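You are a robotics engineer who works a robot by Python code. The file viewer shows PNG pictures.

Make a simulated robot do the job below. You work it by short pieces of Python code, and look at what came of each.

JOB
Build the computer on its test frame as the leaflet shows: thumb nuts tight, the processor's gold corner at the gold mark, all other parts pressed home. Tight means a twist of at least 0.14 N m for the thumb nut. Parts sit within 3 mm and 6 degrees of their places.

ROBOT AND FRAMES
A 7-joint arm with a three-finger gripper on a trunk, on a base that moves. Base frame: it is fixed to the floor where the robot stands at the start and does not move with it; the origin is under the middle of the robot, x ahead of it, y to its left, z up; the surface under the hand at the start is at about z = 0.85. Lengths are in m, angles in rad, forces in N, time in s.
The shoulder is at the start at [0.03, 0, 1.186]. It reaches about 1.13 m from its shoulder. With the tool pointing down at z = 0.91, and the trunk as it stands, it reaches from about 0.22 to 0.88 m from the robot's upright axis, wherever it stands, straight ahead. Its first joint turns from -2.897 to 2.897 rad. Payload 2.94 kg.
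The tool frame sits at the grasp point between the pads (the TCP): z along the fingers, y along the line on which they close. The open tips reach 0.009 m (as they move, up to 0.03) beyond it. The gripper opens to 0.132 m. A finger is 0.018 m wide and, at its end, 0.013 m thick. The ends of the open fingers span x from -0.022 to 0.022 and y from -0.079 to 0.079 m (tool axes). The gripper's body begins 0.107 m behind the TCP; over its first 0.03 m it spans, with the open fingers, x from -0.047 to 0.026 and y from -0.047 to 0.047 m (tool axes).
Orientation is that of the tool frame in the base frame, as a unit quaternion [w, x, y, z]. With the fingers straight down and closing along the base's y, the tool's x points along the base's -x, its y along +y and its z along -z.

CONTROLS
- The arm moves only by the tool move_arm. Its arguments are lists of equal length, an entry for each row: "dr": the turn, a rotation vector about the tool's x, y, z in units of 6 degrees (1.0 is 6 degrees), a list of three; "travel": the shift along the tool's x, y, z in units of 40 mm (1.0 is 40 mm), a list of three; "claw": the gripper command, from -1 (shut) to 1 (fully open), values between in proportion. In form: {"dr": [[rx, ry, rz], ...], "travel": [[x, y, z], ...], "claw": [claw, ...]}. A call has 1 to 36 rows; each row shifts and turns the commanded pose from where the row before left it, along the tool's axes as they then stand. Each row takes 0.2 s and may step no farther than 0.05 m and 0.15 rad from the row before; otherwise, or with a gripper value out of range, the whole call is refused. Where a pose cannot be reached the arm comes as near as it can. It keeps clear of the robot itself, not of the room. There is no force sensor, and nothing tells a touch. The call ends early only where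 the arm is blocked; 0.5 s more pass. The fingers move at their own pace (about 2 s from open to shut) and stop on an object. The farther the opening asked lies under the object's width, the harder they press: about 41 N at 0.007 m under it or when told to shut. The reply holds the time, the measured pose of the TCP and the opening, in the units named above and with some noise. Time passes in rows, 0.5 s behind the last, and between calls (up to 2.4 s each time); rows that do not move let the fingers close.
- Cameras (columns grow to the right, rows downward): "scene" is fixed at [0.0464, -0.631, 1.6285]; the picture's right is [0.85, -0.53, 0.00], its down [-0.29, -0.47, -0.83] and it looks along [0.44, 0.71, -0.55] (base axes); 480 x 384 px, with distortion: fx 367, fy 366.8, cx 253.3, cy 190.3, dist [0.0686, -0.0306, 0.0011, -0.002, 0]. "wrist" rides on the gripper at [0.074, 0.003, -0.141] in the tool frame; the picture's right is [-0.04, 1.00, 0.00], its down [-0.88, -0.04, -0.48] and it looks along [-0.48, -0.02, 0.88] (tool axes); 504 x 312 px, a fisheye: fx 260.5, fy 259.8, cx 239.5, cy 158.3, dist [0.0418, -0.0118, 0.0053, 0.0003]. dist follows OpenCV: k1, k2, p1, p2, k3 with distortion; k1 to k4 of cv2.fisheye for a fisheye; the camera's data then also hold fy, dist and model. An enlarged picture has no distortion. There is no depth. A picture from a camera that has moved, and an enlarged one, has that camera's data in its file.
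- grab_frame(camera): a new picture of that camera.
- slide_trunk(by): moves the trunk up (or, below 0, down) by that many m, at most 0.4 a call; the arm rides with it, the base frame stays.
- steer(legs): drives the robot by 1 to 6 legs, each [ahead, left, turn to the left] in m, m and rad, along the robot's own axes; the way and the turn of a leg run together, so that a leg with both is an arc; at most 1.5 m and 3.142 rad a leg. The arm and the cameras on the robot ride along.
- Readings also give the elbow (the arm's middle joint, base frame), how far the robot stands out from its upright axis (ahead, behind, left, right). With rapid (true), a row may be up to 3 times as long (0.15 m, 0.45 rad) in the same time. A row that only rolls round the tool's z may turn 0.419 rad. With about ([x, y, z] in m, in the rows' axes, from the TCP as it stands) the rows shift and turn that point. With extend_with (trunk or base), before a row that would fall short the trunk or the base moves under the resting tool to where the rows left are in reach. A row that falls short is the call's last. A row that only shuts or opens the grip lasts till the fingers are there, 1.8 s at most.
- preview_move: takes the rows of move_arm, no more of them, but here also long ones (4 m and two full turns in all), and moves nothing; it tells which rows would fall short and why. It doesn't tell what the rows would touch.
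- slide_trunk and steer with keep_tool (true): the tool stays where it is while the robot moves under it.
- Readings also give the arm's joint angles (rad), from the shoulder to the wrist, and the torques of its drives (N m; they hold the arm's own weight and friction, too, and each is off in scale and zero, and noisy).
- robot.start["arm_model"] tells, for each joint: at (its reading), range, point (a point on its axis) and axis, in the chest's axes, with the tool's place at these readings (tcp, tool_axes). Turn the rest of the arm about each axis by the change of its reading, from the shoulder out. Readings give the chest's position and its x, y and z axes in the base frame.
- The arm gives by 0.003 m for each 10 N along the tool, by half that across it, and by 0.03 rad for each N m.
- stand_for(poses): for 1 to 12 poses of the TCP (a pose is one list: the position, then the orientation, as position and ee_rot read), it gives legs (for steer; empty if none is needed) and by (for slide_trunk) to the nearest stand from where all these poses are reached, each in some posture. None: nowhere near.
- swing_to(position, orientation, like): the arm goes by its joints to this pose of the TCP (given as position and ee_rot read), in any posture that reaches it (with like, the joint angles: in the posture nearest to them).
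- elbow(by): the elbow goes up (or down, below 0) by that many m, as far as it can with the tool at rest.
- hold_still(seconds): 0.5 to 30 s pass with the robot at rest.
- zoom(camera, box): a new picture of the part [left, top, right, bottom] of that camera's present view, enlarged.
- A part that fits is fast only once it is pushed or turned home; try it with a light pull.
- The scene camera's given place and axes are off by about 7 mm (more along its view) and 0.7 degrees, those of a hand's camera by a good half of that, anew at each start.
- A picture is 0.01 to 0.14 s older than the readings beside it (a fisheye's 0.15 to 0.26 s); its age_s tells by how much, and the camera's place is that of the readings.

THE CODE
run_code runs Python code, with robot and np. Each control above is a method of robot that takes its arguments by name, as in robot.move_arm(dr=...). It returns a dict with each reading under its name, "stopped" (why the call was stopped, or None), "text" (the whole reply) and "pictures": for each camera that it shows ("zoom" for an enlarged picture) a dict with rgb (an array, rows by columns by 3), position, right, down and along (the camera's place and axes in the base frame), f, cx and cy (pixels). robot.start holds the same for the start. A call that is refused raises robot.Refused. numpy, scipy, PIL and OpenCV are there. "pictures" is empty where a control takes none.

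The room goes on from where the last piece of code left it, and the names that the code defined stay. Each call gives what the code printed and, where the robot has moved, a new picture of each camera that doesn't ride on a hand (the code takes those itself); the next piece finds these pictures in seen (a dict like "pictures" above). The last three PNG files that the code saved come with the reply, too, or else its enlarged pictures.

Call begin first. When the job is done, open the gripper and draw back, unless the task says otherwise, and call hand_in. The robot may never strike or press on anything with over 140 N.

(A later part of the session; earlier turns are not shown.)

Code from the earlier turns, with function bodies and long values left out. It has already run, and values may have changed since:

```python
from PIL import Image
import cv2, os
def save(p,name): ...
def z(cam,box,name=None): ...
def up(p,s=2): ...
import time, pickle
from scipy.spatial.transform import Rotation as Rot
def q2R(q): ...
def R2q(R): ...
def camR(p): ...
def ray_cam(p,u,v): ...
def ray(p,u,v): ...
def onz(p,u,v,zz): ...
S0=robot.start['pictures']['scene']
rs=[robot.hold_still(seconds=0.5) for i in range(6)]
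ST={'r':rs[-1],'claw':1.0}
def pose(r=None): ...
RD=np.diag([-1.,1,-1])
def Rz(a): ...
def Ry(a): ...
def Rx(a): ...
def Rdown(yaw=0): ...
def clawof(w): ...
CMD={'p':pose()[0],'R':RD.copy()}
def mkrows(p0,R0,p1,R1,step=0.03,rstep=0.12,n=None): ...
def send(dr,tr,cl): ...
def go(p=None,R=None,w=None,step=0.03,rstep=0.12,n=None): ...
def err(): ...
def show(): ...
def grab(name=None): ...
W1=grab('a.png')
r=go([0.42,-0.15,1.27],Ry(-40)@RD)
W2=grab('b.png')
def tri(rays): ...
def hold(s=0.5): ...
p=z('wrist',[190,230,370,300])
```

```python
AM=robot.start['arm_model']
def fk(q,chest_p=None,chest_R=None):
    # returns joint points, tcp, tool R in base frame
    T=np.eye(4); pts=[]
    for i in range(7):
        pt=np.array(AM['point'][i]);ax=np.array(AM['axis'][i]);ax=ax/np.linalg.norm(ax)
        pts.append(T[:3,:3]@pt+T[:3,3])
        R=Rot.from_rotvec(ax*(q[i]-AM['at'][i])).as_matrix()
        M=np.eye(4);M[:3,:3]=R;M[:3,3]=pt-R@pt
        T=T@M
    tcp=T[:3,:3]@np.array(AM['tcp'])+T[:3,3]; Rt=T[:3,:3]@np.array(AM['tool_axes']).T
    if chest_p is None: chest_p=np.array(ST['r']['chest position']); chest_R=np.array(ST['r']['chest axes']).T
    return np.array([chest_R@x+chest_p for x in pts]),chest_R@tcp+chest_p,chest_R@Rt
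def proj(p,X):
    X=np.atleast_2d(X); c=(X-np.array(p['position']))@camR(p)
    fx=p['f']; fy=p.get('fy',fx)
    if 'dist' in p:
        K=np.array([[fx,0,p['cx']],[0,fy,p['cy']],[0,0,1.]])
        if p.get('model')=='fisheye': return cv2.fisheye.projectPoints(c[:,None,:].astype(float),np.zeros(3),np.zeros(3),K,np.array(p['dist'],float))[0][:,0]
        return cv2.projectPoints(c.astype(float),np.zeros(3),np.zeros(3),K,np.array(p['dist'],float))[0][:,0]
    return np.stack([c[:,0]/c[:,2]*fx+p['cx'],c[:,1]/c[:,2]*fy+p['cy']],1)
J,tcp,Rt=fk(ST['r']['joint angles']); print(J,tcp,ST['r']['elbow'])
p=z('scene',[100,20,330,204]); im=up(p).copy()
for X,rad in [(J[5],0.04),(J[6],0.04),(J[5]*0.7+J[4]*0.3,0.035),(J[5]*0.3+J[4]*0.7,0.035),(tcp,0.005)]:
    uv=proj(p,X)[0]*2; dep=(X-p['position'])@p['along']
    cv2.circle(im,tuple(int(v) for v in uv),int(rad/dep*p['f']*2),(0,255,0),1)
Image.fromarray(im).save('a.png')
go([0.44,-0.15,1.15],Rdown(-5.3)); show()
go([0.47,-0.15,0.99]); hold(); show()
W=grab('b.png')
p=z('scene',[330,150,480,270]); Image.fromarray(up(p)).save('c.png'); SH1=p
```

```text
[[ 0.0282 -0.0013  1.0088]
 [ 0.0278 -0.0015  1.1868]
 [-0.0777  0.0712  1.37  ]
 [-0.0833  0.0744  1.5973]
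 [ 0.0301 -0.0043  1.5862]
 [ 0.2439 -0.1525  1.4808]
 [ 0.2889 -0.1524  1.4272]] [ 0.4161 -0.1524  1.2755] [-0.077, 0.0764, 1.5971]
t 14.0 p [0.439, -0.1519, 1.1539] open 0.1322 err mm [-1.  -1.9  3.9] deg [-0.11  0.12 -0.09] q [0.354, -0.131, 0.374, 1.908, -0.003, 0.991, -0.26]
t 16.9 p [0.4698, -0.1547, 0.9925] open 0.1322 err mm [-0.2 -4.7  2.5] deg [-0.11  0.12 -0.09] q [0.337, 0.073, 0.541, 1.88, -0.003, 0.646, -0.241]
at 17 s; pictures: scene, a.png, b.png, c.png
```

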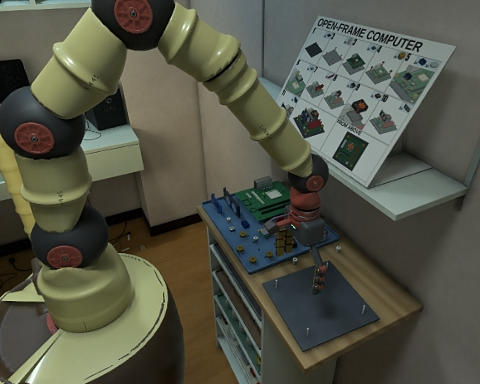

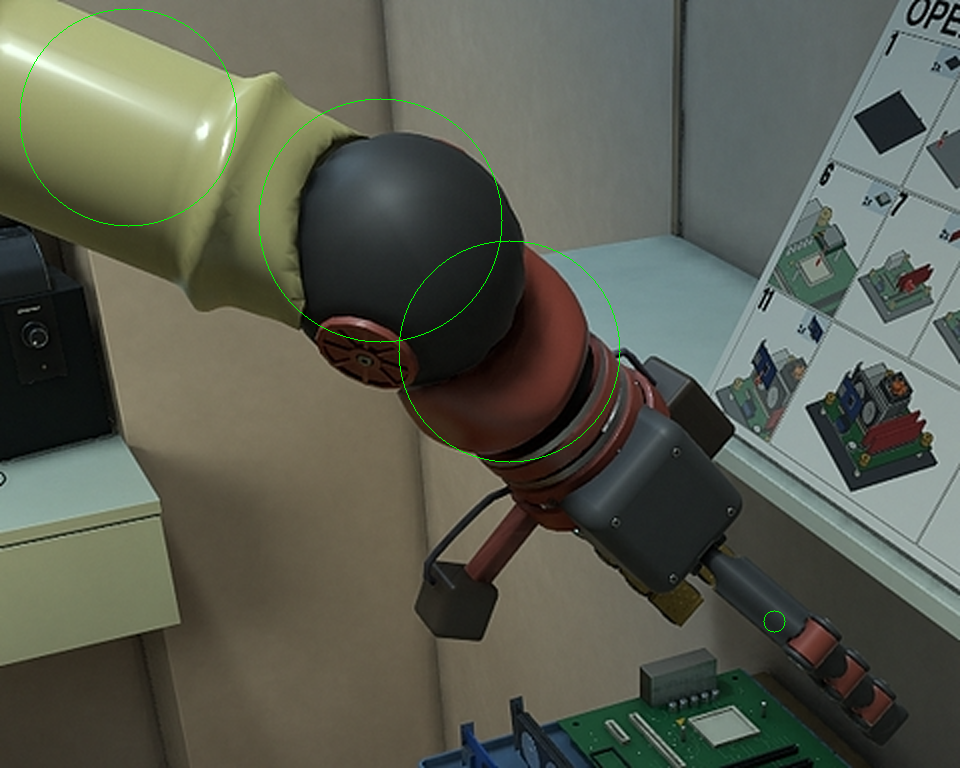

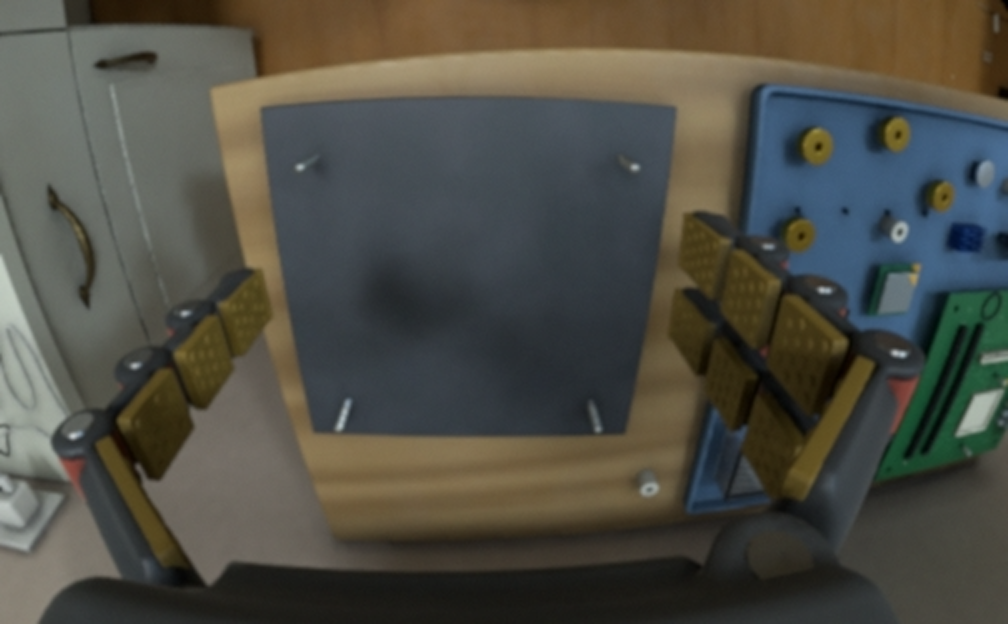

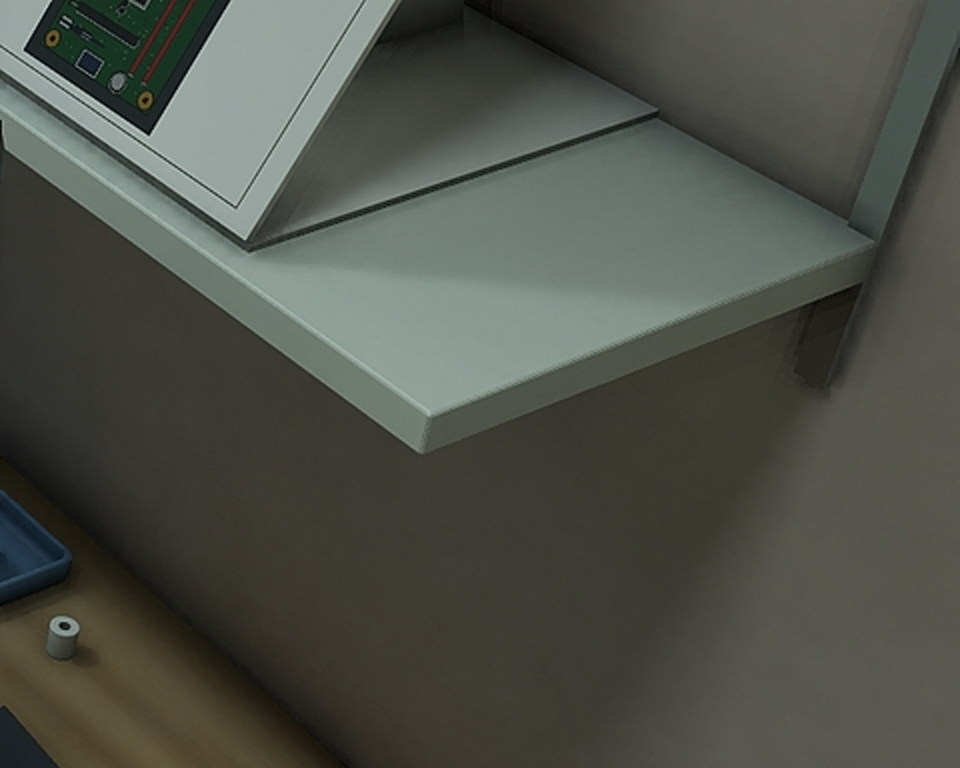

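```python
def show():
    r=ST['r'];e=err(); print('t',r['time'],'p',r['position'],'q',r['ee_rot'],'open',r['opening'],'err',e[0].round(1),e[1].round(2),'base',r['robot x, y, heading'],r['chest position'])
show()
for i in range(3): go(); show()
p0=CMD['p'].copy()
for d in [(0,0.002,0),(0,0.004,0),(0,0.002,0),(0,0,0),(0.002,0,0),(0.004,0,0),(0,0,0),(0,0,0.03),(0,0,0),(0,0.05,0),(0,0,0),(-0.04,0,0),(0,0,0)]:
    go(p0+d); print(d,end=' '); show(); hold(); print('   hold',end=' '); show()
```

```text
t 16.9 p [0.4698, -0.1547, 0.9925] q [-0.001, 0.047, 0.999, -0.001] open 0.1322 err [-0.2 -4.7  2.5] [-0.11  0.12 -0.09] base [-0.001, 0.0004, -0.003] [0.0041, 0.0001, 1.1852]
t 17.2 p [0.4697, -0.1547, 0.9925] q [-0.001, 0.047, 0.999, -0.001] open 0.1322 err [-0.3 -4.7  2.5] [-0.11  0.12 -0.09] base [-0.001, 0.0004, -0.003] [0.0041, 0.0001, 1.1852]
t 17.5 p [0.4697, -0.1547, 0.9925] q [-0.001, 0.047, 0.999, -0.001] open 0.1322 err [-0.3 -4.7  2.5] [-0.11  0.12 -0.09] base [-0.001, 0.0004, -0.003] [0.0041, 0.0001, 1.1852]
t 17.8 p [0.4697, -0.1547, 0.9925] q [-0.001, 0.047, 0.999, -0.001] open 0.1322 err [-0.3 -4.7  2.5] [-0.11  0.12 -0.09] base [-0.001, 0.0004, -0.003] [0.0041, 0.0001, 1.1852]
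(0, 0.002, 0) t 18.6 p [0.4696, -0.1506, 0.9931] q [-0.001, 0.047, 0.999, -0.001] open 0.1322 err [-0.4 -2.6  3.1] [-0.11  0.12 -0.09] base [-0.001, 0.0004, -0.003] [0.004, 0.0002, 1.1852]
   hold t 19.1 p [0.4697, -0.1506, 0.993] q [-0.001, 0.047, 0.999, -0.001] open 0.1322 err [-0.3 -2.6  3. ] [-0.11  0.12 -0.09] base [-0.001, 0.0004, -0.003] [0.0041, 0.0002, 1.1852]
(0, 0.004, 0) t 19.8 p [0.4703, -0.1481, 0.993] q [-0.001, 0.047, 0.999, -0.001] open 0.1322 err [ 0.3 -2.1  3. ] [-0.11  0.12 -0.09] base [-0.001, 0.0004, -0.003] [0.0041, 0.0001, 1.1852]
   hold t 20.3 p [0.4704, -0.1481, 0.9931] q [-0.001, 0.047, 0.999, -0.001] open 0.1322 err [ 0.4 -2.1  3.1] [-0.11  0.12 -0.09] base [-0.001, 0.0004, -0.003] [0.0041, 0.0002, 1.1852]
(0, 0.002, 0) t 21.1 p [0.4696, -0.1507, 0.9935] q [-0.001, 0.047, 0.999, -0.001] open 0.1322 err [-0.4 -2.7  3.5] [-0.11  0.12 -0.09] base [-0.001, 0.0004, -0.003] [0.0041, 0.0002, 1.1852]
   hold t 21.6 p [0.4697, -0.1507, 0.9935] q [-0.001, 0.047, 0.999, -0.001] open 0.1322 err [-0.3 -2.7  3.5] [-0.11  0.12 -0.09] base [-0.001, 0.0004, -0.003] [0.0041, 0.0001, 1.1852]
(0, 0, 0) t 22.3 p [0.4703, -0.1529, 0.9926] q [-0.001, 0.047, 0.999, -0.001] open 0.1322 err [ 0.3 -2.9  2.6] [-0.11  0.12 -0.09] base [-0.001, 0.0004, -0.003] [0.0041, 0.0, 1.1852]
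   hold t 22.8 p [0.4703, -0.1528, 0.9926] q [-0.001, 0.047, 0.999, -0.001] open 0.1322 err [ 0.3 -2.8  2.6] [-0.11  0.12 -0.09] base [-0.001, 0.0004, -0.003] [0.0041, 0.0001, 1.1852]
(0.002, 0, 0) t 23.8 p [0.4695, -0.1519, 0.9925] q [-0.001, 0.047, 0.999, -0.001] open 0.1322 err [-2.5 -1.9  2.5] [-0.11  0.12 -0.09] base [-0.001, 0.0004, -0.003] [0.0042, 0.0001, 1.1852]
   hold t 24.3 p [0.4694, -0.1519, 0.9924] q [-0.001, 0.047, 0.999, -0.001] open 0.1322 err [-2.6 -1.9  2.4] [-0.11  0.12 -0.09] base [-0.001, 0.0004, -0.003] [0.0042, 0.0001, 1.1852]
(0.004, 0, 0) t 24.9 p [0.4741, -0.1513, 0.9923] q [-0.001, 0.047, 0.999, -0.001] open 0.1322 err [ 0.1 -1.3  2.3] [-0.11  0.12 -0.09] base [-0.001, 0.0004, -0.003] [0.0043, 0.0002, 1.1851]
   hold t 25.4 p [0.4739, -0.1514, 0.9924] q [-0.001, 0.047, 0.999, -0.001] open 0.1322 err [-0.1 -1.4  2.4] [-0.11  0.12 -0.09] base [-0.001, 0.0004, -0.003] [0.0042, 0.0001, 1.1852]
(0, 0, 0) t 26.0 p [0.468, -0.1509, 0.9919] q [-0.001, 0.047, 0.999, -0.001] open 0.1322 err [-2.  -0.9  1.9] [-0.11  0.12 -0.09] base [-0.001, 0.0004, -0.003] [0.0039, 0.0002, 1.1852]
   hold t 26.5 p [0.4682, -0.1508, 0.9918] q [-0.001, 0.047, 0.999, -0.001] open 0.1322 err [-1.8 -0.8  1.8] [-0.11  0.12 -0.09] base [-0.001, 0.0004, -0.003] [0.0041, 0.0001, 1.1852]
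(0, 0, 0.03) t 27.3 p [0.4683, -0.1503, 1.0228] q [-0.001, 0.047, 0.999, -0.001] open 0.1322 err [-1.7 -0.3  2.8] [-0.11  0.12 -0.09] base [-0.001, 0.0004, -0.003] [0.0037, 0.0002, 1.1851]
   hold t 27.8 p [0.4678, -0.1503, 1.023] q [-0.001, 0.047, 0.999, -0.001] open 0.1322 err [-2.2 -0.3  3. ] [-0.11  0.12 -0.09] base [-0.001, 0.0004, -0.003] [0.0038, 0.0002, 1.1852]
(0, 0, 0) t 29.0 p [0.4689, -0.1506, 0.9937] q [-0.001, 0.047, 0.999, -0.001] open 0.1322 err [-1.1 -0.6  3.7] [-0.11  0.12 -0.09] base [-0.001, 0.0004, -0.003] [0.0043, 0.0001, 1.1851]
   hold t 29.5 p [0.4688, -0.1506, 0.9938] q [-0.001, 0.047, 0.999, -0.001] open 0.1322 err [-1.2 -0.6  3.8] [-0.11  0.12 -0.09] base [-0.001, 0.0004, -0.003] [0.0041, 0.0001, 1.1852]
(0, 0.05, 0) t 30.4 p [0.4698, -0.1018, 0.9922] q [0.0, 0.047, 0.999, -0.001] open 0.1322 err [-0.2 -1.8  2.2] [-0.11  0.01 -0.09] base [-0.001, 0.0004, -0.003] [0.0041, 0.0002, 1.1852]
   hold t 30.9 p [0.4697, -0.1015, 0.9924] q [0.001, 0.048, 0.999, 0.0] open 0.1322 err [-0.3 -1.5  2.4] [-0.01 -0.11 -0.2 ] base [-0.001, 0.0004, -0.003] [0.0041, 0.0006, 1.1852]
(0, 0, 0) t 31.9 p [0.4702, -0.1523, 0.992] q [0.001, 0.048, 0.999, 0.001] open 0.1322 err [ 0.2 -2.3  2. ] [ 0.11 -0.12 -0.2 ] base [-0.001, 0.0004, -0.003] [0.004, 0.0005, 1.1852]
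   hold t 32.4 p [0.4704, -0.1525, 0.9918] q [0.001, 0.048, 0.999, 0.0] open 0.1322 err [ 0.4 -2.5  1.8] [-0.01 -0.11 -0.2 ] base [-0.001, 0.0004, -0.003] [0.0041, 0.0001, 1.1852]
(-0.04, 0, 0) t 33.3 p [0.4283, -0.1512, 0.9913] q [0.002, 0.047, 0.999, 0.0] open 0.1322 err [-1.7 -1.2  1.3] [-0.01 -0.23 -0.09] base [-0.001, 0.0004, -0.003] [0.0032, -0.0, 1.1849]
   hold t 33.8 p [0.4283, -0.1513, 0.9914] q [0.001, 0.047, 0.999, 0.0] open 0.1322 err [-1.7 -1.3  1.4] [-0.01 -0.11 -0.09] base [-0.001, 0.0004, -0.003] [0.0036, -0.0001, 1.1849]
(0, 0, 0) t 34.7 p [0.4694, -0.1503, 0.9916] q [0.0, 0.046, 0.999, 0.0] open 0.1322 err [-0.6 -0.3  1.6] [0.   0.   0.03] base [-0.001, 0.0004, -0.003] [0.0038, 0.001, 1.1852]
   hold t 35.2 p [0.4694, -0.1519, 0.9921] q [0.0, 0.046, 0.999, 0.0] open 0.1322 err [-0.6 -1.9  2.1] [0.   0.   0.03] base [-0.001, 0.0004, -0.003] [0.0043, 0.0009, 1.1852]
at 35 s; pictures: scene
```

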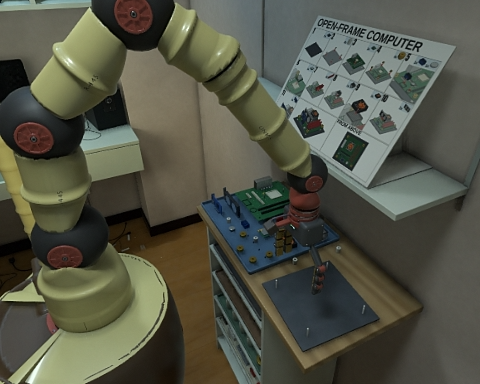

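```python
go([0.47,0.10,0.99]); hold(1.0); show()
def gray(p): return cv2.cvtColor(p['rgb'],cv2.COLOR_RGB2GRAY).astype(np.float32)
def track(g0,g1,c,h=40,s=40,guess=(0,0)):
    x,y=int(c[0]),int(c[1]); T=g0[y-h:y+h,x-h:x+h]
    gx,gy=int(round(guess[0])),int(round(guess[1]))
    x0=max(0,x+gx-h-s);y0=max(0,y+gy-h-s)
    I=g1[y0:y+gy+h+s,x0:x+gx+h+s]
    m=cv2.matchTemplate(I,T,cv2.TM_CCOEFF_NORMED); _,mx,_,(a,b)=cv2.minMaxLoc(m)
    da=db=0
    if 0<a<m.shape[1]-1: da=0.5*(m[b,a-1]-m[b,a+1])/(m[b,a-1]-2*m[b,a]+m[b,a+1])
    if 0<b<m.shape[0]-1: db=0.5*(m[b-1,a]-m[b+1,a])/(m[b-1,a]-2*m[b,a]+m[b+1,a])
    return np.array([x0+a+da-(x-h),y0+b+db-(y-h)]),mx
W=grab('a.png')
def boxat(p,X,half):
    u,v=proj(p,X)[0]; return [float(u-half),float(v-half),float(u+half),float(v+half)]
bs=boxat(S0,pose()[0]+[0,-0.03,0.05],32); print(bs)
ps0=z('scene',[int(v) for v in bs],'b.png')
bw=[200,60,284,144]
pw0=z('wrist',bw,'c.png')
print(ps0['f'],ps0['rgb'].shape)
```

```text
t 38.6 p [0.4692, 0.0998, 0.99] q [0.0, 0.046, 0.999, 0.0] open 0.1322 err [-0.8 -0.2  0. ] [0.   0.   0.03] base [-0.001, 0.0004, -0.003] [0.0036, 0.002, 1.1863]
[217.64549691630032, 171.4705613729591, 281.6454969163003, 235.4705613729591]
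2203.0 (384, 480, 3)
at 39 s; pictures: scene, a.png, b.png, c.png
```

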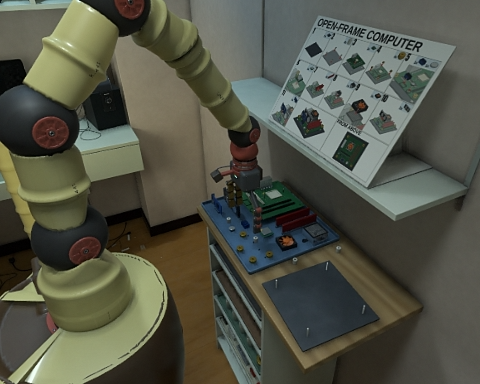

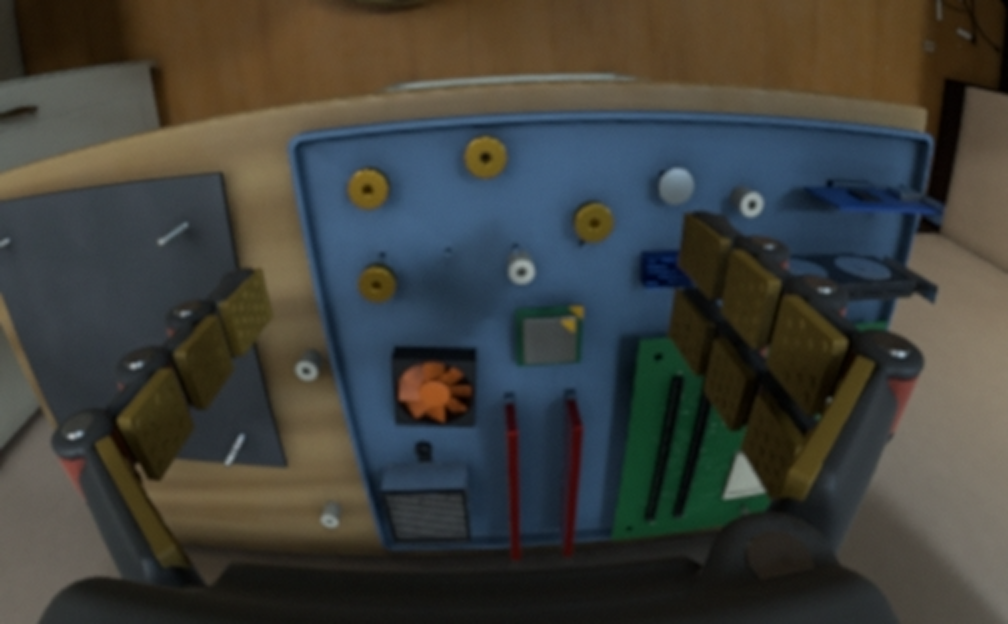

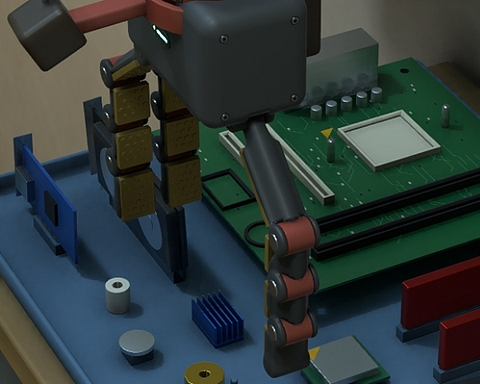

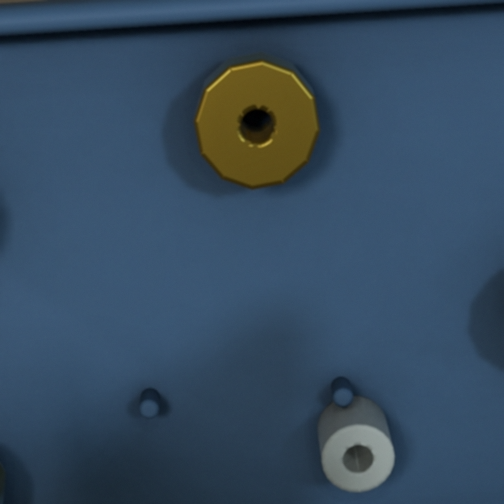

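```python
bs=[int(v) for v in bs]
p0=CMD['p'].copy(); m0=pose()[0]
X1=onz(pw0,257,125,0.868); X2=onz(pw0,357,457,0.872)
Xg=m0+np.array([0,-0.079,0.03])
g0=gray(pw0); s0=gray(ps0)
for d in [(0,0,0),(0,0.002,0),(0,0.004,0),(0,0.002,0),(0,0,0),(0.002,0,0),(0.004,0,0),(0.002,0,0),(0,0,0),(0,0,0.003),(0,0,0),(0.0005,0,0),(0.001,0,0),(0.001,0.0005,0),(0.001,0.001,0),(0,0,0)]:
    go(p0+d); hold()
    pw=z('wrist',bw); ps=z('scene',bs)
    t1,_=track(g0,gray(pw),(257,125),h=65); t3,_=track(s0,gray(ps),(290,285),h=25,s=20)
    pr=proj(pw,X1)[0]-proj(pw0,X1)[0]
    pc=proj(pw0,X1-np.array(d))[0]-proj(pw0,X1)[0]
    dm=pose()[0]-m0
    print(np.array(d)*1000,'meas',(dm*1000).round(1),'| wrist seen',t1.round(1),'read',pr.round(1),'cmd',pc.round(1),'| scene seen',t3.round(1),'read',(proj(ps0,Xg+dm)-proj(ps0,Xg))[0].round(1),'cmd',(proj(ps0,Xg+d)-proj(ps0,Xg))[0].round(1))
save(pw,'a.png')
```

```text
[0 0 0] meas [0.7 0.2 0.3] | wrist seen [ 4. -1.] read [3.8 8.8] cmd [0. 0.] | scene seen [0.8 0.3] read [ 1.1 -1.3] cmd [0. 0.]
[0. 2. 0.] meas [-0.7  1.   0.7] | wrist seen [-4.3  3.1] read [-7.9  6.1] cmd [-11.4   1.6] | scene seen [-2.  -2.3] read [-2.5 -1.9] cmd [-2.4 -2.4]
[0. 4. 0.] meas [0.  2.1 3.8] | wrist seen [-13.2   1.9] read [-22.3   2.4] cmd [-22.8   3.2] | scene seen [-3.7 -7.4] read [-2.5 -9.2] cmd [-4.8 -4.7]
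[0. 2. 0.] meas [0.7 0.8 1.5] | wrist seen [-7.3  1.5] read [-8.5  6.9] cmd [-11.4   1.6] | scene seen [-2.1 -4.1] read [ 0.4 -4.1] cmd [-2.4 -2.4]
[0 0 0] meas [-0.1 -1.   3.5] | wrist seen [ 4.1 -2.3] read [-6.6  4.9] cmd [0. 0.] | scene seen [ 0.8 -2.8] read [ 1.1 -5. ] cmd [0. 0.]
[2. 0. 0.] meas [ 0.8 -0.8  3.3] | wrist seen [  0.9 -11.3] read [-7.8 -2.9] cmd [ -1.5 -11.8] | scene seen [ 3.1 -5.1] read [ 2.5 -5.5] cmd [ 3.8 -1.5]
[4. 0. 0.] meas [3.6 0.1 2.1] | wrist seen [ -3.  -21.2] read [-13.4 -14.8] cmd [ -3.  -23.6] | scene seen [ 6.  -6.7] read [ 6.7 -6.5] cmd [ 7.5 -2.9]
[2. 0. 0.] meas [ 1.4 -0.2  2.6] | wrist seen [ -4.  -11.8] read [ -8.  -11.2] cmd [ -1.5 -11.8] | scene seen [ 2.6 -5.7] read [ 2.9 -5.4] cmd [ 3.8 -1.5]
[0 0 0] meas [-0.1  0.1  3.5] | wrist seen [-0.5 -1.4] read [-4.1 12. ] cmd [0. 0.] | scene seen [-0.2 -3.8] read [-0.2 -6.2] cmd [0. 0.]
[0. 0. 3.] meas [-0.4  0.2  5.1] | wrist seen [-1.2 -4.9] read [-4.7 -0.4] cmd [-0.2 -3.4] | scene seen [-0.  -9.4] read [-0.9 -9. ] cmd [ 0.1 -5.3]
[0 0 0] meas [-0.2  0.1  1.5] | wrist seen [ 1.6 -1.7] read [-8.6  2.3] cmd [0. 0.] | scene seen [-0.1 -3.6] read [-0.5 -2.6] cmd [0. 0.]
[0.5 0.  0. ] meas [ 0.4 -0.9  2.8] | wrist seen [ 5.3 -2.2] read [1. 3.] cmd [-0.4 -2.9] | scene seen [ 1.  -3.2] read [ 1.9 -4.2] cmd [ 0.9 -0.4]
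[1. 0. 0.] meas [ 0.9 -0.8  3.1] | wrist seen [ 4.  -5.4] read [ 0.  -0.2] cmd [-0.7 -5.9] | scene seen [ 1.8 -4.2] read [ 2.7 -5.2] cmd [ 1.9 -0.7]
[1.  0.5 0. ] meas [1.8 0.2 3.3] | wrist seen [-1.2 -6.1] read [-5.3  7.4] cmd [-3.6 -5.5] | scene seen [ 0.9 -5.5] read [ 3.2 -7.4] cmd [ 1.3 -1.3]
[1. 1. 0.] meas [1.8 0.2 3.3] | wrist seen [-1.1 -6.1] read [-5.3  7.4] cmd [-6.5 -5.1] | scene seen [ 1.2 -5.5] read [ 3.2 -7.4] cmd [ 0.7 -1.9]
[0 0 0] meas [ 0.3 -1.8  2.4] | wrist seen [ 4.7 -1.8] read [-3.9  3.7] cmd [0. 0.] | scene seen [ 0.3 -4. ] read [ 2.8 -2.3] cmd [0. 0.]
at 56 s; pictures: scene, a.png
```

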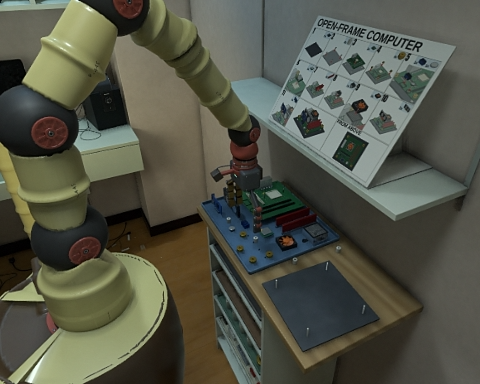

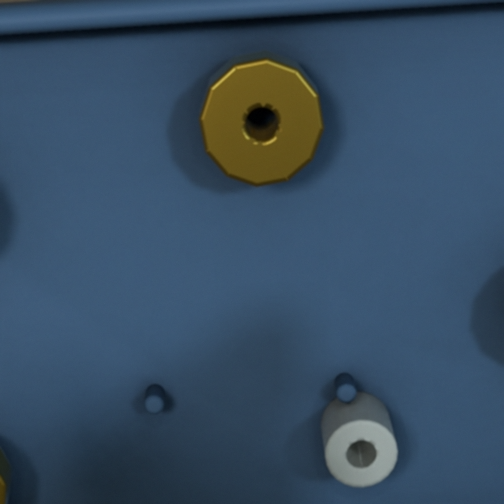

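```python
WK=dict(f=260.5,fy=259.8,cx=239.5,cy=158.3,dist=np.array([0.0418,-0.0118,0.0053,0.0003]),model='fisheye',position=np.zeros(3),right=np.array([1.,0,0]),down=np.array([0,1.,0]),along=np.array([0,0,1.]))
t=time.time()
for b in [[0,0,126,126],[100,0,226,126],[189,93,315,219],[378,186,504,312],[300,0,426,126],[0,0,504,312],[100,20,400,290]]:
    p=z('wrist',b); 
    n=[ray_cam(WK,b[0],b[1])[:2],ray_cam(WK,b[2],b[3])[:2]]
    print(b,p['rgb'].shape,p['f'],p['cx'],p['cy'],'range x',round(-p['cx']/p['f'],3),round((504-p['cx'])/p['f'],3),'y',round(-p['cy']/p['f'],3),round((504-p['cy'])/p['f'],3),np.round(n,3).tolist(),p['along'],round(time.time()-t,2))
save(p,'a.png')
```

```text
[0, 0, 126, 126] (504, 504, 3) 491.7 731.8 526.9 range x -1.488 -0.463 y -1.072 -0.047 [[-1.489, -0.987], [-0.464, -0.132]] [ 0.4723 -0.0656 -0.8789] 1.33
[100, 0, 226, 126] (504, 504, 3) 790.5 537.2 602.7 range x -0.68 -0.042 y -0.762 -0.125 [[-0.67, -0.763], [-0.052, -0.125]] [ 0.4723 -0.0656 -0.8789] 2.44
[189, 93, 315, 219] (504, 504, 3) 995.7 200.6 261.4 range x -0.201 0.305 y -0.263 0.244 [[-0.2, -0.259], [0.302, 0.244]] [ 0.4723 -0.0656 -0.8789] 3.79
[378, 186, 504, 312] (504, 504, 3) 248.6 -29.3 -29.3 range x 0.118 2.145 y 0.118 2.145 [[0.583, 0.117], [1.804, 1.051]] [ 0.4723 -0.0656 -0.8789] 4.95
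[300, 0, 426, 126] (504, 504, 3) 673.6 -160.0 577.0 range x 0.238 0.986 y -0.857 -0.108 [[0.266, -0.699], [0.852, -0.148]] [ 0.4723 -0.0656 -0.8789] 6.99
[0, 0, 504, 312] (504, 504, 3) 117.5 251.8 251.8 range x -2.143 2.146 y -2.143 2.146 [[-1.489, -0.987], [1.804, 1.051]] [ 0.4723 -0.0656 -0.8789] 9.76
[100, 20, 400, 290] (504, 504, 3) 354.9 229.6 258.7 range x -0.647 0.773 y -0.729 0.691 [[-0.648, -0.644], [0.765, 0.629]] [ 0.4723 -0.0656 -0.8789] 11.02
at 56 s; pictures: a.png
```

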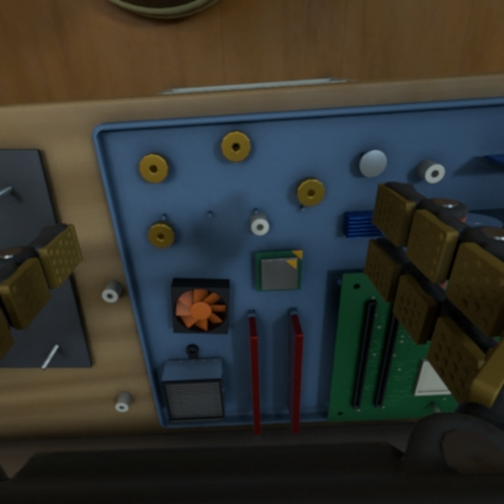

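```python
TY=-5.3
UT=np.array([np.cos(np.radians(TY)),np.sin(np.radians(TY)),0]); VT=np.array([-UT[1],UT[0],0])
UEDGE=0.578; UWALL=0.775; ZSH0=1.195; ZSH1=1.217
def uvz(p): p=np.array(p); return np.stack([p@UT,p@VT,p[...,2]],-1)
def xyz(u,v,zz): return u*UT+v*VT+np.array([0,0,zz])
def dobs(P):
    a=uvz(np.atleast_2d(P));u=a[:,0];h=a[:,2]
    ds=np.hypot(np.maximum(UEDGE-u,0),np.maximum(np.maximum(ZSH0-h,h-ZSH1),0))
    # leaflet: leans back about 30 deg from the shelf edge
    t=np.clip((u-UEDGE-0.012)*0.45+(h-ZSH1)*0.893,0,0.33)
    dl=np.hypot(u-(UEDGE+0.012+0.45*t),h-(ZSH1+0.893*t))
    dl=np.where((u>UEDGE+0.012+0.45*t)&(h>ZSH1),0,dl)
    return np.minimum(np.minimum(ds,dl),UWALL-u)
BODY=[((0,0,-0.268),0.042),((0,0,-0.235),0.04),((0,0,-0.2),0.038),((0.08,0.003,-0.153),0.026)]+[((x,y,zz),0.004) for x in (-0.048,0.028) for y in (-0.048,0.048) for zz in (-0.107,-0.18)]+[((x,y,0.01),0.004) for x in (-0.022,0.022) for y in (-0.08,0.08)]
def clear(p,R,slope=50):
    P=np.array([p+R@np.array(b[0]) for b in BODY]); rr=np.array([b[1] for b in BODY])
    w=P[0]; h=np.array([0.03,0,0])-w; h[2]=0; h/=np.linalg.norm(h)
    d=h*np.cos(np.radians(slope))+np.array([0,0,np.sin(np.radians(slope))])
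    P=np.vstack([P,[w+d*s for s in (0.03,0.06,0.1,0.15)]]); rr=np.r_[rr,[0.04]*4]
    return float((dobs(P)-rr).min())
def pathclear(p0,R0,p1,R1):
    rv=Rot.from_matrix(R0.T@R1).as_rotvec()
    return min(clear(p0+(p1-p0)*s,R0@Rot.from_rotvec(rv*s).as_matrix()) for s in np.linspace(0,1,15))
def sgo(p=None,R=None,w=None,minc=0.008,**k):
    p1=CMD['p'] if p is None else np.array(p,float); R1=CMD['R'] if R is None else R
    c=pathclear(CMD['p'],CMD['R'],p1,R1)
    if c<minc: raise Exception('shelf clearance %.4f'%c)
    r=go(p1,R1,w,**k)
    e=err()
    if r['stopped'] or np.linalg.norm(e[0])>9 or np.linalg.norm(e[1])>2: print('!! off',e, r['text'])
    return r
def zoomn(nx,ny,half):
    c=np.array([[nx-half,ny,1],[nx+half,ny,1],[nx,ny-half,1],[nx,ny+half,1],[nx-half,ny-half,1],[nx+half,ny+half,1],[nx-half,ny+half,1],[nx+half,ny-half,1]],float)
    uv=proj(WK,c)
    b=[max(0,uv[0,0]),max(0,uv[2,1]),min(504,uv[1,0]),min(312,uv[3,1])]
    return z('wrist',[int(round(v)) for v in b])
def pano(xs=(-0.5,0,0.5),ys=(-0.42,0.0,0.3),half=0.26,f=1000):
    x0,x1,y0,y1=min(xs)-half,max(xs)+half,min(ys)-half,max(ys)+half
    Wd,Hd=int((x1-x0)*f),int((y1-y0)*f); cx=-x0*f;cy=-y0*f
    acc=np.zeros((Hd,Wd,3),np.float32);wt=np.zeros((Hd,Wd),np.float32)
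    a=np.minimum(np.arange(504)+0.5,503.5-np.arange(504)); w0=(np.minimum.outer(a,a).clip(0,30)/30).astype(np.float32)**2
    for y in ys:
        for x in xs:
            p=zoomn(x,y,half); s=f/p['f']
            M=np.array([[s,0,cx-s*p['cx']],[0,s,cy-s*p['cy']]])
            im=cv2.warpAffine(p['rgb'].astype(np.float32),M,(Wd,Hd),flags=cv2.INTER_CUBIC,borderMode=cv2.BORDER_REPLICATE)
            w=cv2.warpAffine(w0,M,(Wd,Hd))
            acc+=im*w[...,None];wt+=w
    out={k:np.array(p[k]) for k in ('position','right','down','along')}
    out.update(f=f,cx=cx,cy=cy,rgb=(acc/np.maximum(wt,1e-6)[...,None]).clip(0,255).astype(np.uint8),cmd=(CMD['p'].copy(),CMD['R'].copy()),rd={k:v for k,v in ST['r'].items() if k!='pictures'})
    return out
def Rt_(yaw=0,tilt=0):  # yaw relative to the table; tilt: fingers lean toward tool -x side (away from the camera)
    return Rz(TY+yaw)@Ry(-tilt)@RD
PAN=[]
def survey(u,v,zz,yaw,tilt):
    sgo(xyz(u,v,zz),Rt_(yaw,tilt)); hold(1.0); show(); PAN.append(pano()); return PAN[-1]
print(uvz(CMD['p']))
for n,a in zip('abc',[(0.47,0.14,0.99,0,0),(0.48,0.33,1.0,0,0),(0.60,0.33,1.0,0,25)]):
    save(survey(*a),n+'.png')
```

```text
[0.4588 0.143  0.99  ]
t 58.0 p [0.48, 0.0946, 0.9921] q [0.0, 0.046, 0.999, 0.0] open 0.1322 err [-0.9 -1.4  2.1] [0.   0.   0.03] base [-0.001, 0.0004, -0.003] [0.0037, 0.0019, 1.1863]
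t 60.8 p [0.5059, 0.2812, 1.0035] q [0.0, 0.047, 0.999, 0.0] open 0.1322 err [-2.5 -3.1  3.5] [ 0.    0.   -0.09] base [-0.001, 0.0004, -0.003] [0.004, 0.0038, 1.185]
t 63.0 p [0.626, 0.272, 1.0055] q [0.216, 0.044, 0.975, -0.009] open 0.1322 err [-1.9 -1.2  5.5] [0.09 0.01 0.15] base [-0.001, 0.0004, -0.003] [0.0043, 0.0038, 1.185]
at 63 s; pictures: scene, a.png, b.png, c.png
```

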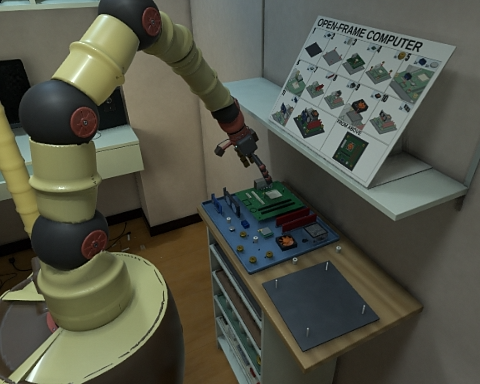

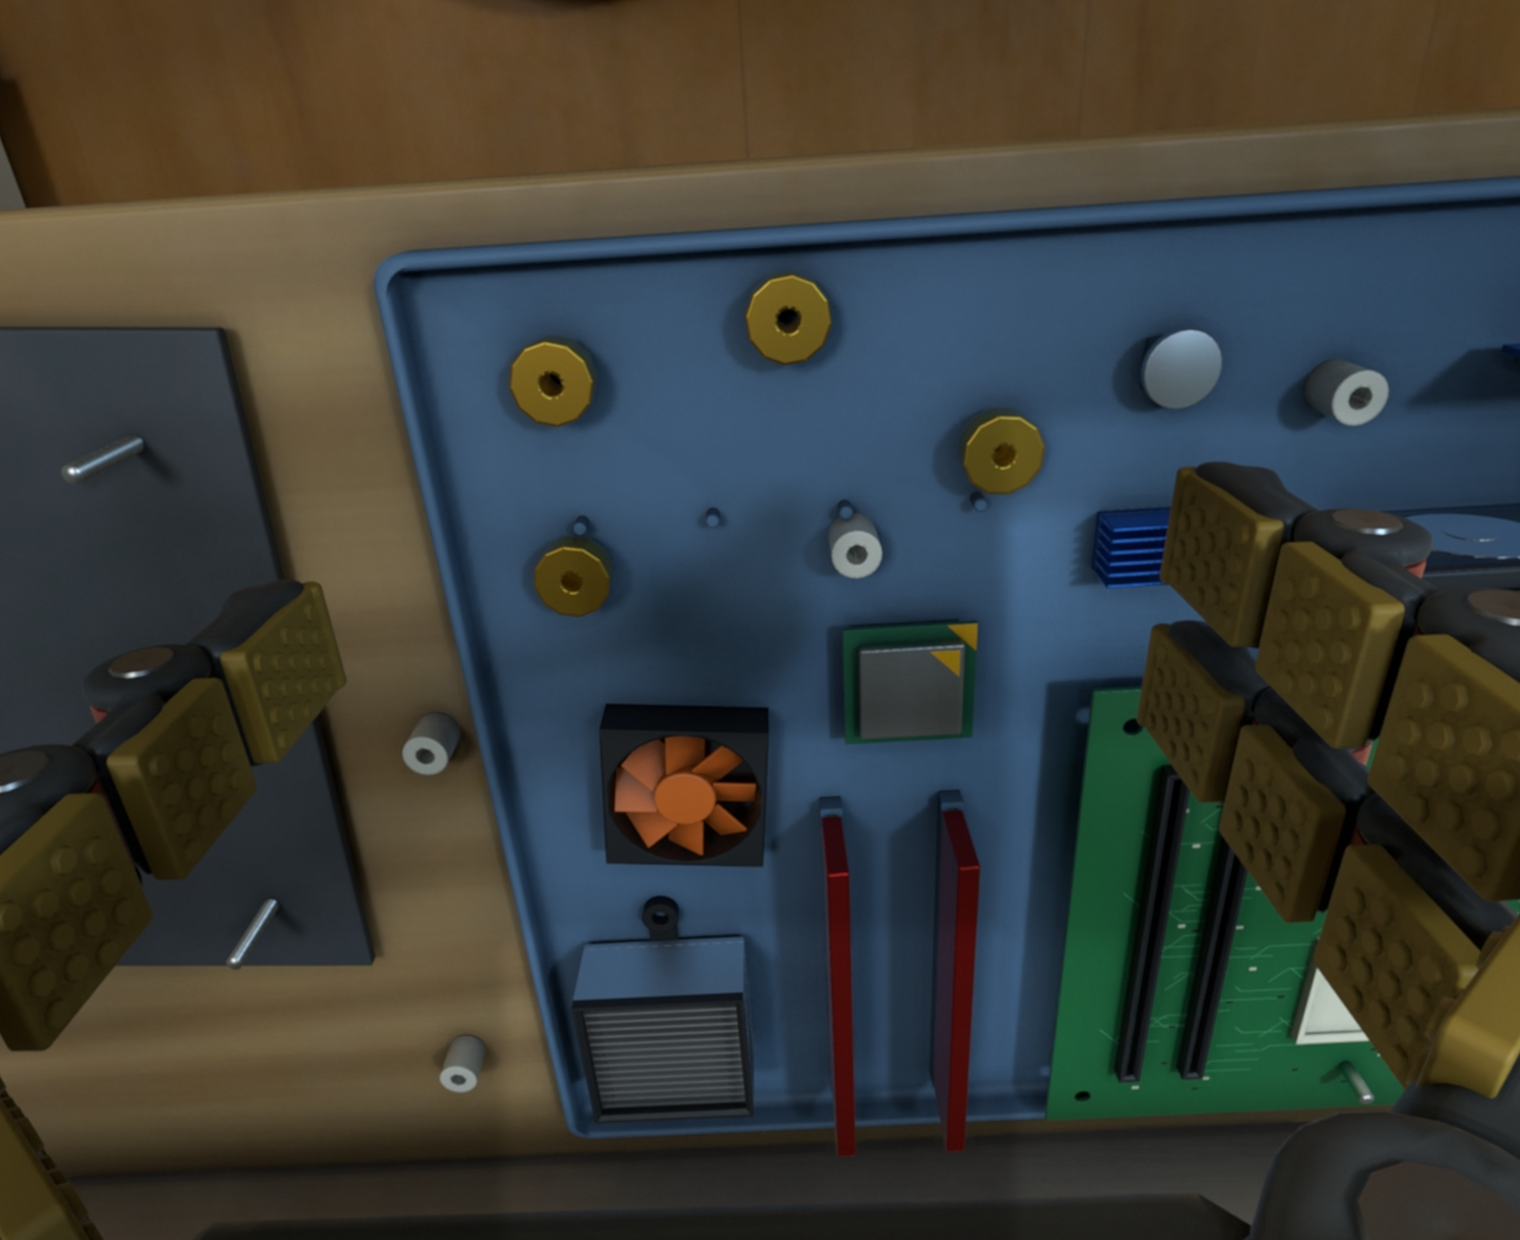

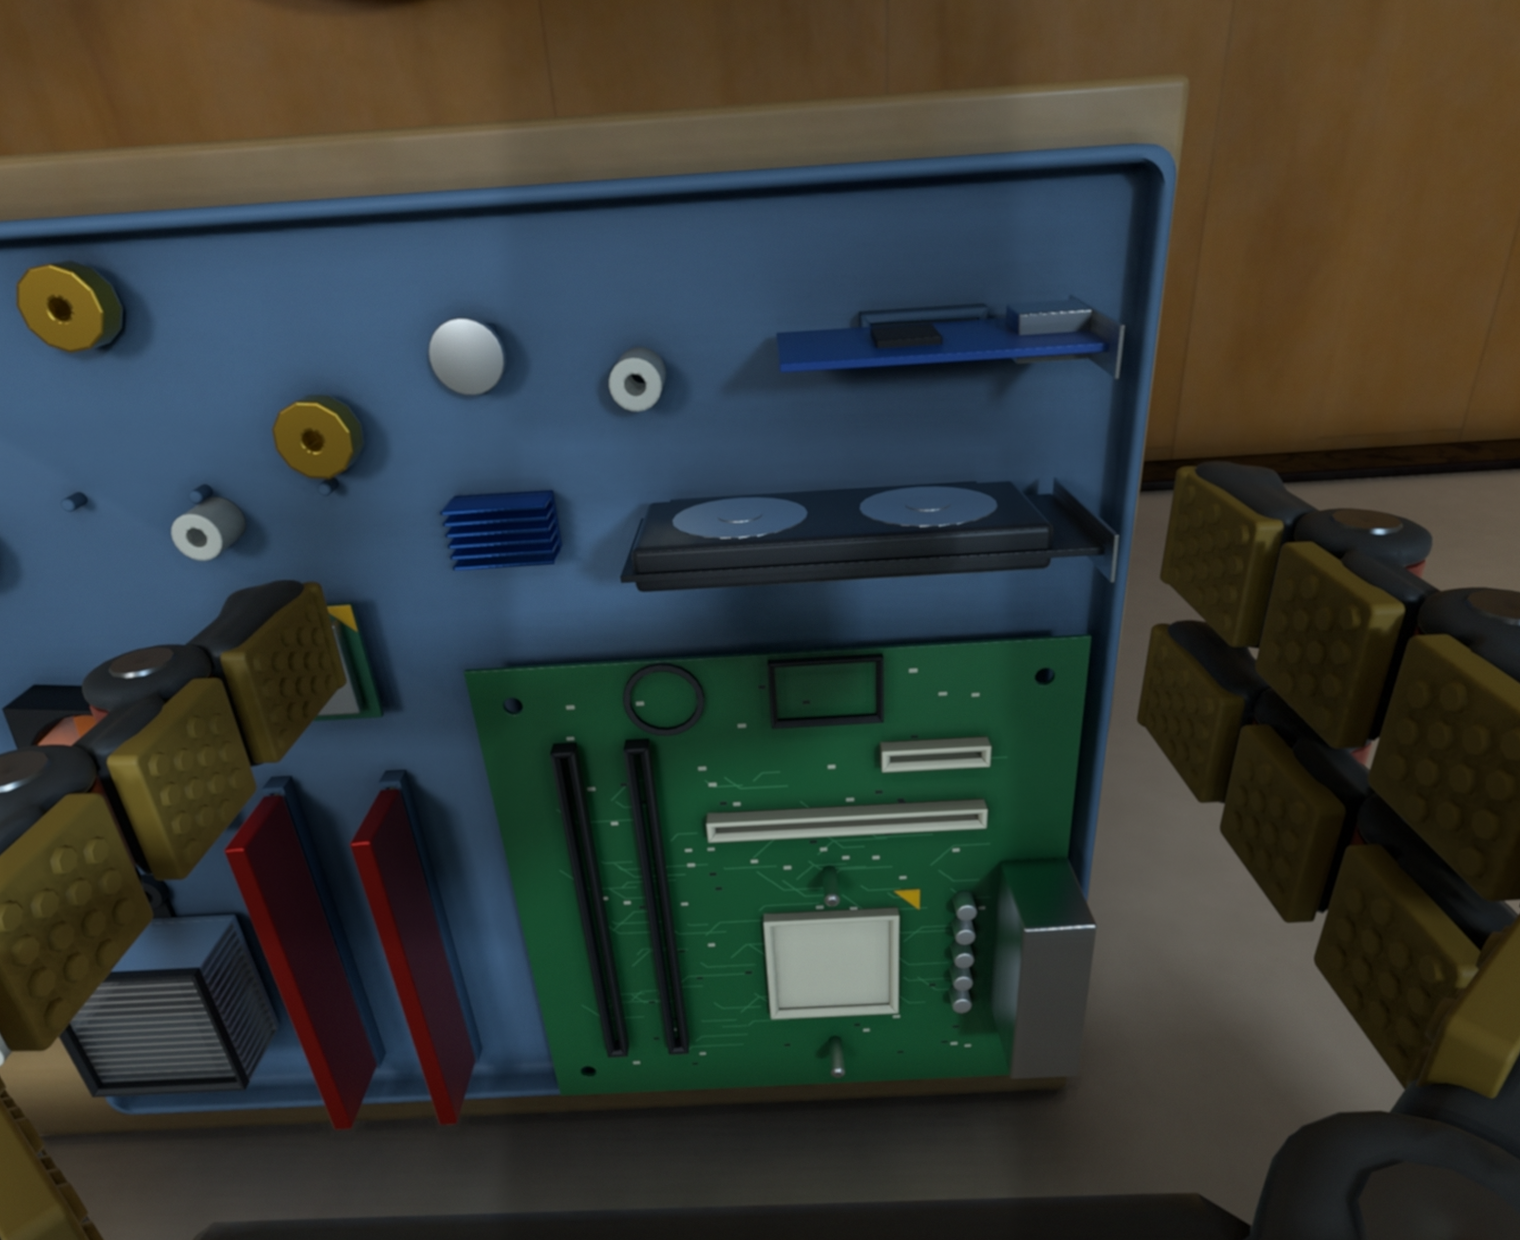

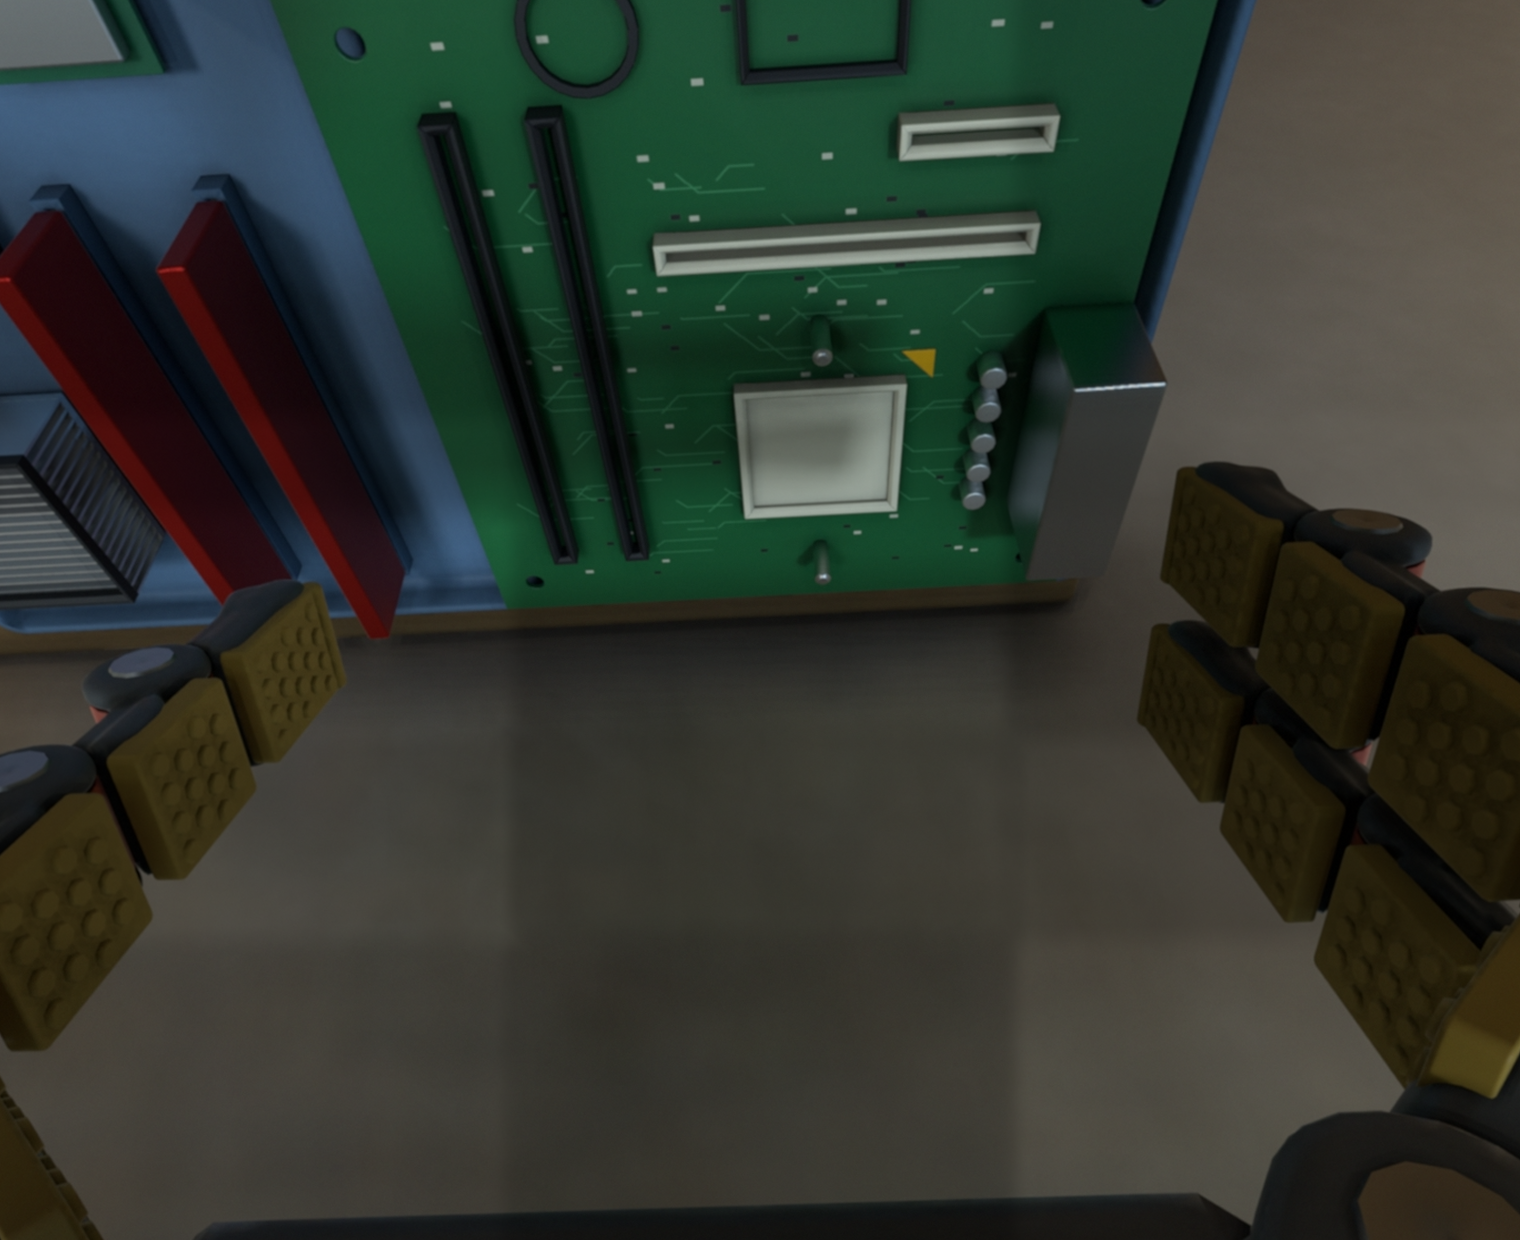

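```python
t=time.time()
for a in [(0.56,0.30,0.99,0,15),(0.48,0.22,1.0,50,0),(0.48,0.20,1.0,95,0),(0.48,0.33,1.0,0,-8),(0.48,0.38,1.0,-50,0),(0.48,0.25,1.0,-95,0),(0.48,0.10,1.0,-95,0),(0.56,0.10,0.98,-20,20)]:
    survey(*a)
print(time.time()-t)
def mont(ims,name,w=500,cols=3):
    ims=[cv2.resize(i,(w,int(i.shape[0]*w/i.shape[1])),interpolation=cv2.INTER_AREA) for i in ims]
    h=max(i.shape[0] for i in ims); ims=[np.pad(i,((0,h-i.shape[0]),(0,0),(0,0))) for i in ims]
    while len(ims)%cols: ims.append(np.zeros_like(ims[0]))
    Image.fromarray(np.vstack([np.hstack(ims[i:i+cols]) for i in range(0,len(ims),cols)])).save(name)
mont([p['rgb'] for p in PAN[3:]],'a.png',w=330,cols=4)
```

```text
t 64.8 p [0.5824, 0.2458, 0.994] q [0.13, 0.045, 0.99, -0.004] open 0.1322 err [-2.9 -1.2  4. ] [0.22 0.03 0.12] base [-0.001, 0.0004, -0.003] [0.0049, 0.0034, 1.1846]
t 67.8 p [0.4964, 0.1731, 1.0021] q [0.001, -0.38, 0.925, 0.002] open 0.1322 err [-1.9 -1.6  2.1] [ 0.26 -0.02 -0.03] base [-0.001, 0.0004, -0.003] [0.005, 0.0028, 1.1859]
t 70.5 p [0.4956, 0.1541, 1.0022] q [-0.001, -0.705, 0.709, -0.001] open 0.1322 err [-0.8 -0.7  2.2] [-0.16  0.   -0.02] base [-0.001, 0.0004, -0.003] [0.005, 0.0026, 1.1859]
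t 74.8 p [0.5073, 0.2833, 1.0031] q [-0.069, 0.045, 0.997, 0.005] open 0.1322 err [-1.1 -1.   3.1] [ 0.21 -0.09  0.12] base [-0.001, 0.0004, -0.003] [0.0043, 0.0036, 1.1848]
t 77.7 p [0.5116, 0.3308, 1.0018] q [0.003, 0.464, 0.886, 0.001] open 0.1322 err [-1.4 -3.2  1.8] [-0.06 -0.36  0.02] base [-0.001, 0.0004, -0.003] [0.0051, 0.0035, 1.185]
t 80.6 p [0.4984, 0.2051, 1.0013] q [0.002, 0.768, 0.64, 0.001] open 0.1322 err [-2.6  0.5  1.3] [-0.1  -0.23 -0.09] base [-0.001, 0.0004, -0.003] [0.0041, 0.003, 1.19]
t 83.6 p [0.486, 0.0514, 1.0024] q [0.002, 0.768, 0.64, 0.001] open 0.1322 err [-1.2 -3.8  2.4] [-0.1  -0.23 -0.09] base [-0.001, 0.0004, -0.003] [0.0057, 0.0014, 1.1904]
t 87.5 p [0.5654, 0.0468, 0.9839] q [0.169, 0.216, 0.961, -0.039] open 0.1322 err [-1.4 -1.   3.9] [-0.09  0.07 -0.05] base [-0.001, 0.0004, -0.003] [0.0059, 0.0017, 1.1904]
123.64962482452393
at 87 s; pictures: scene, a.png
```

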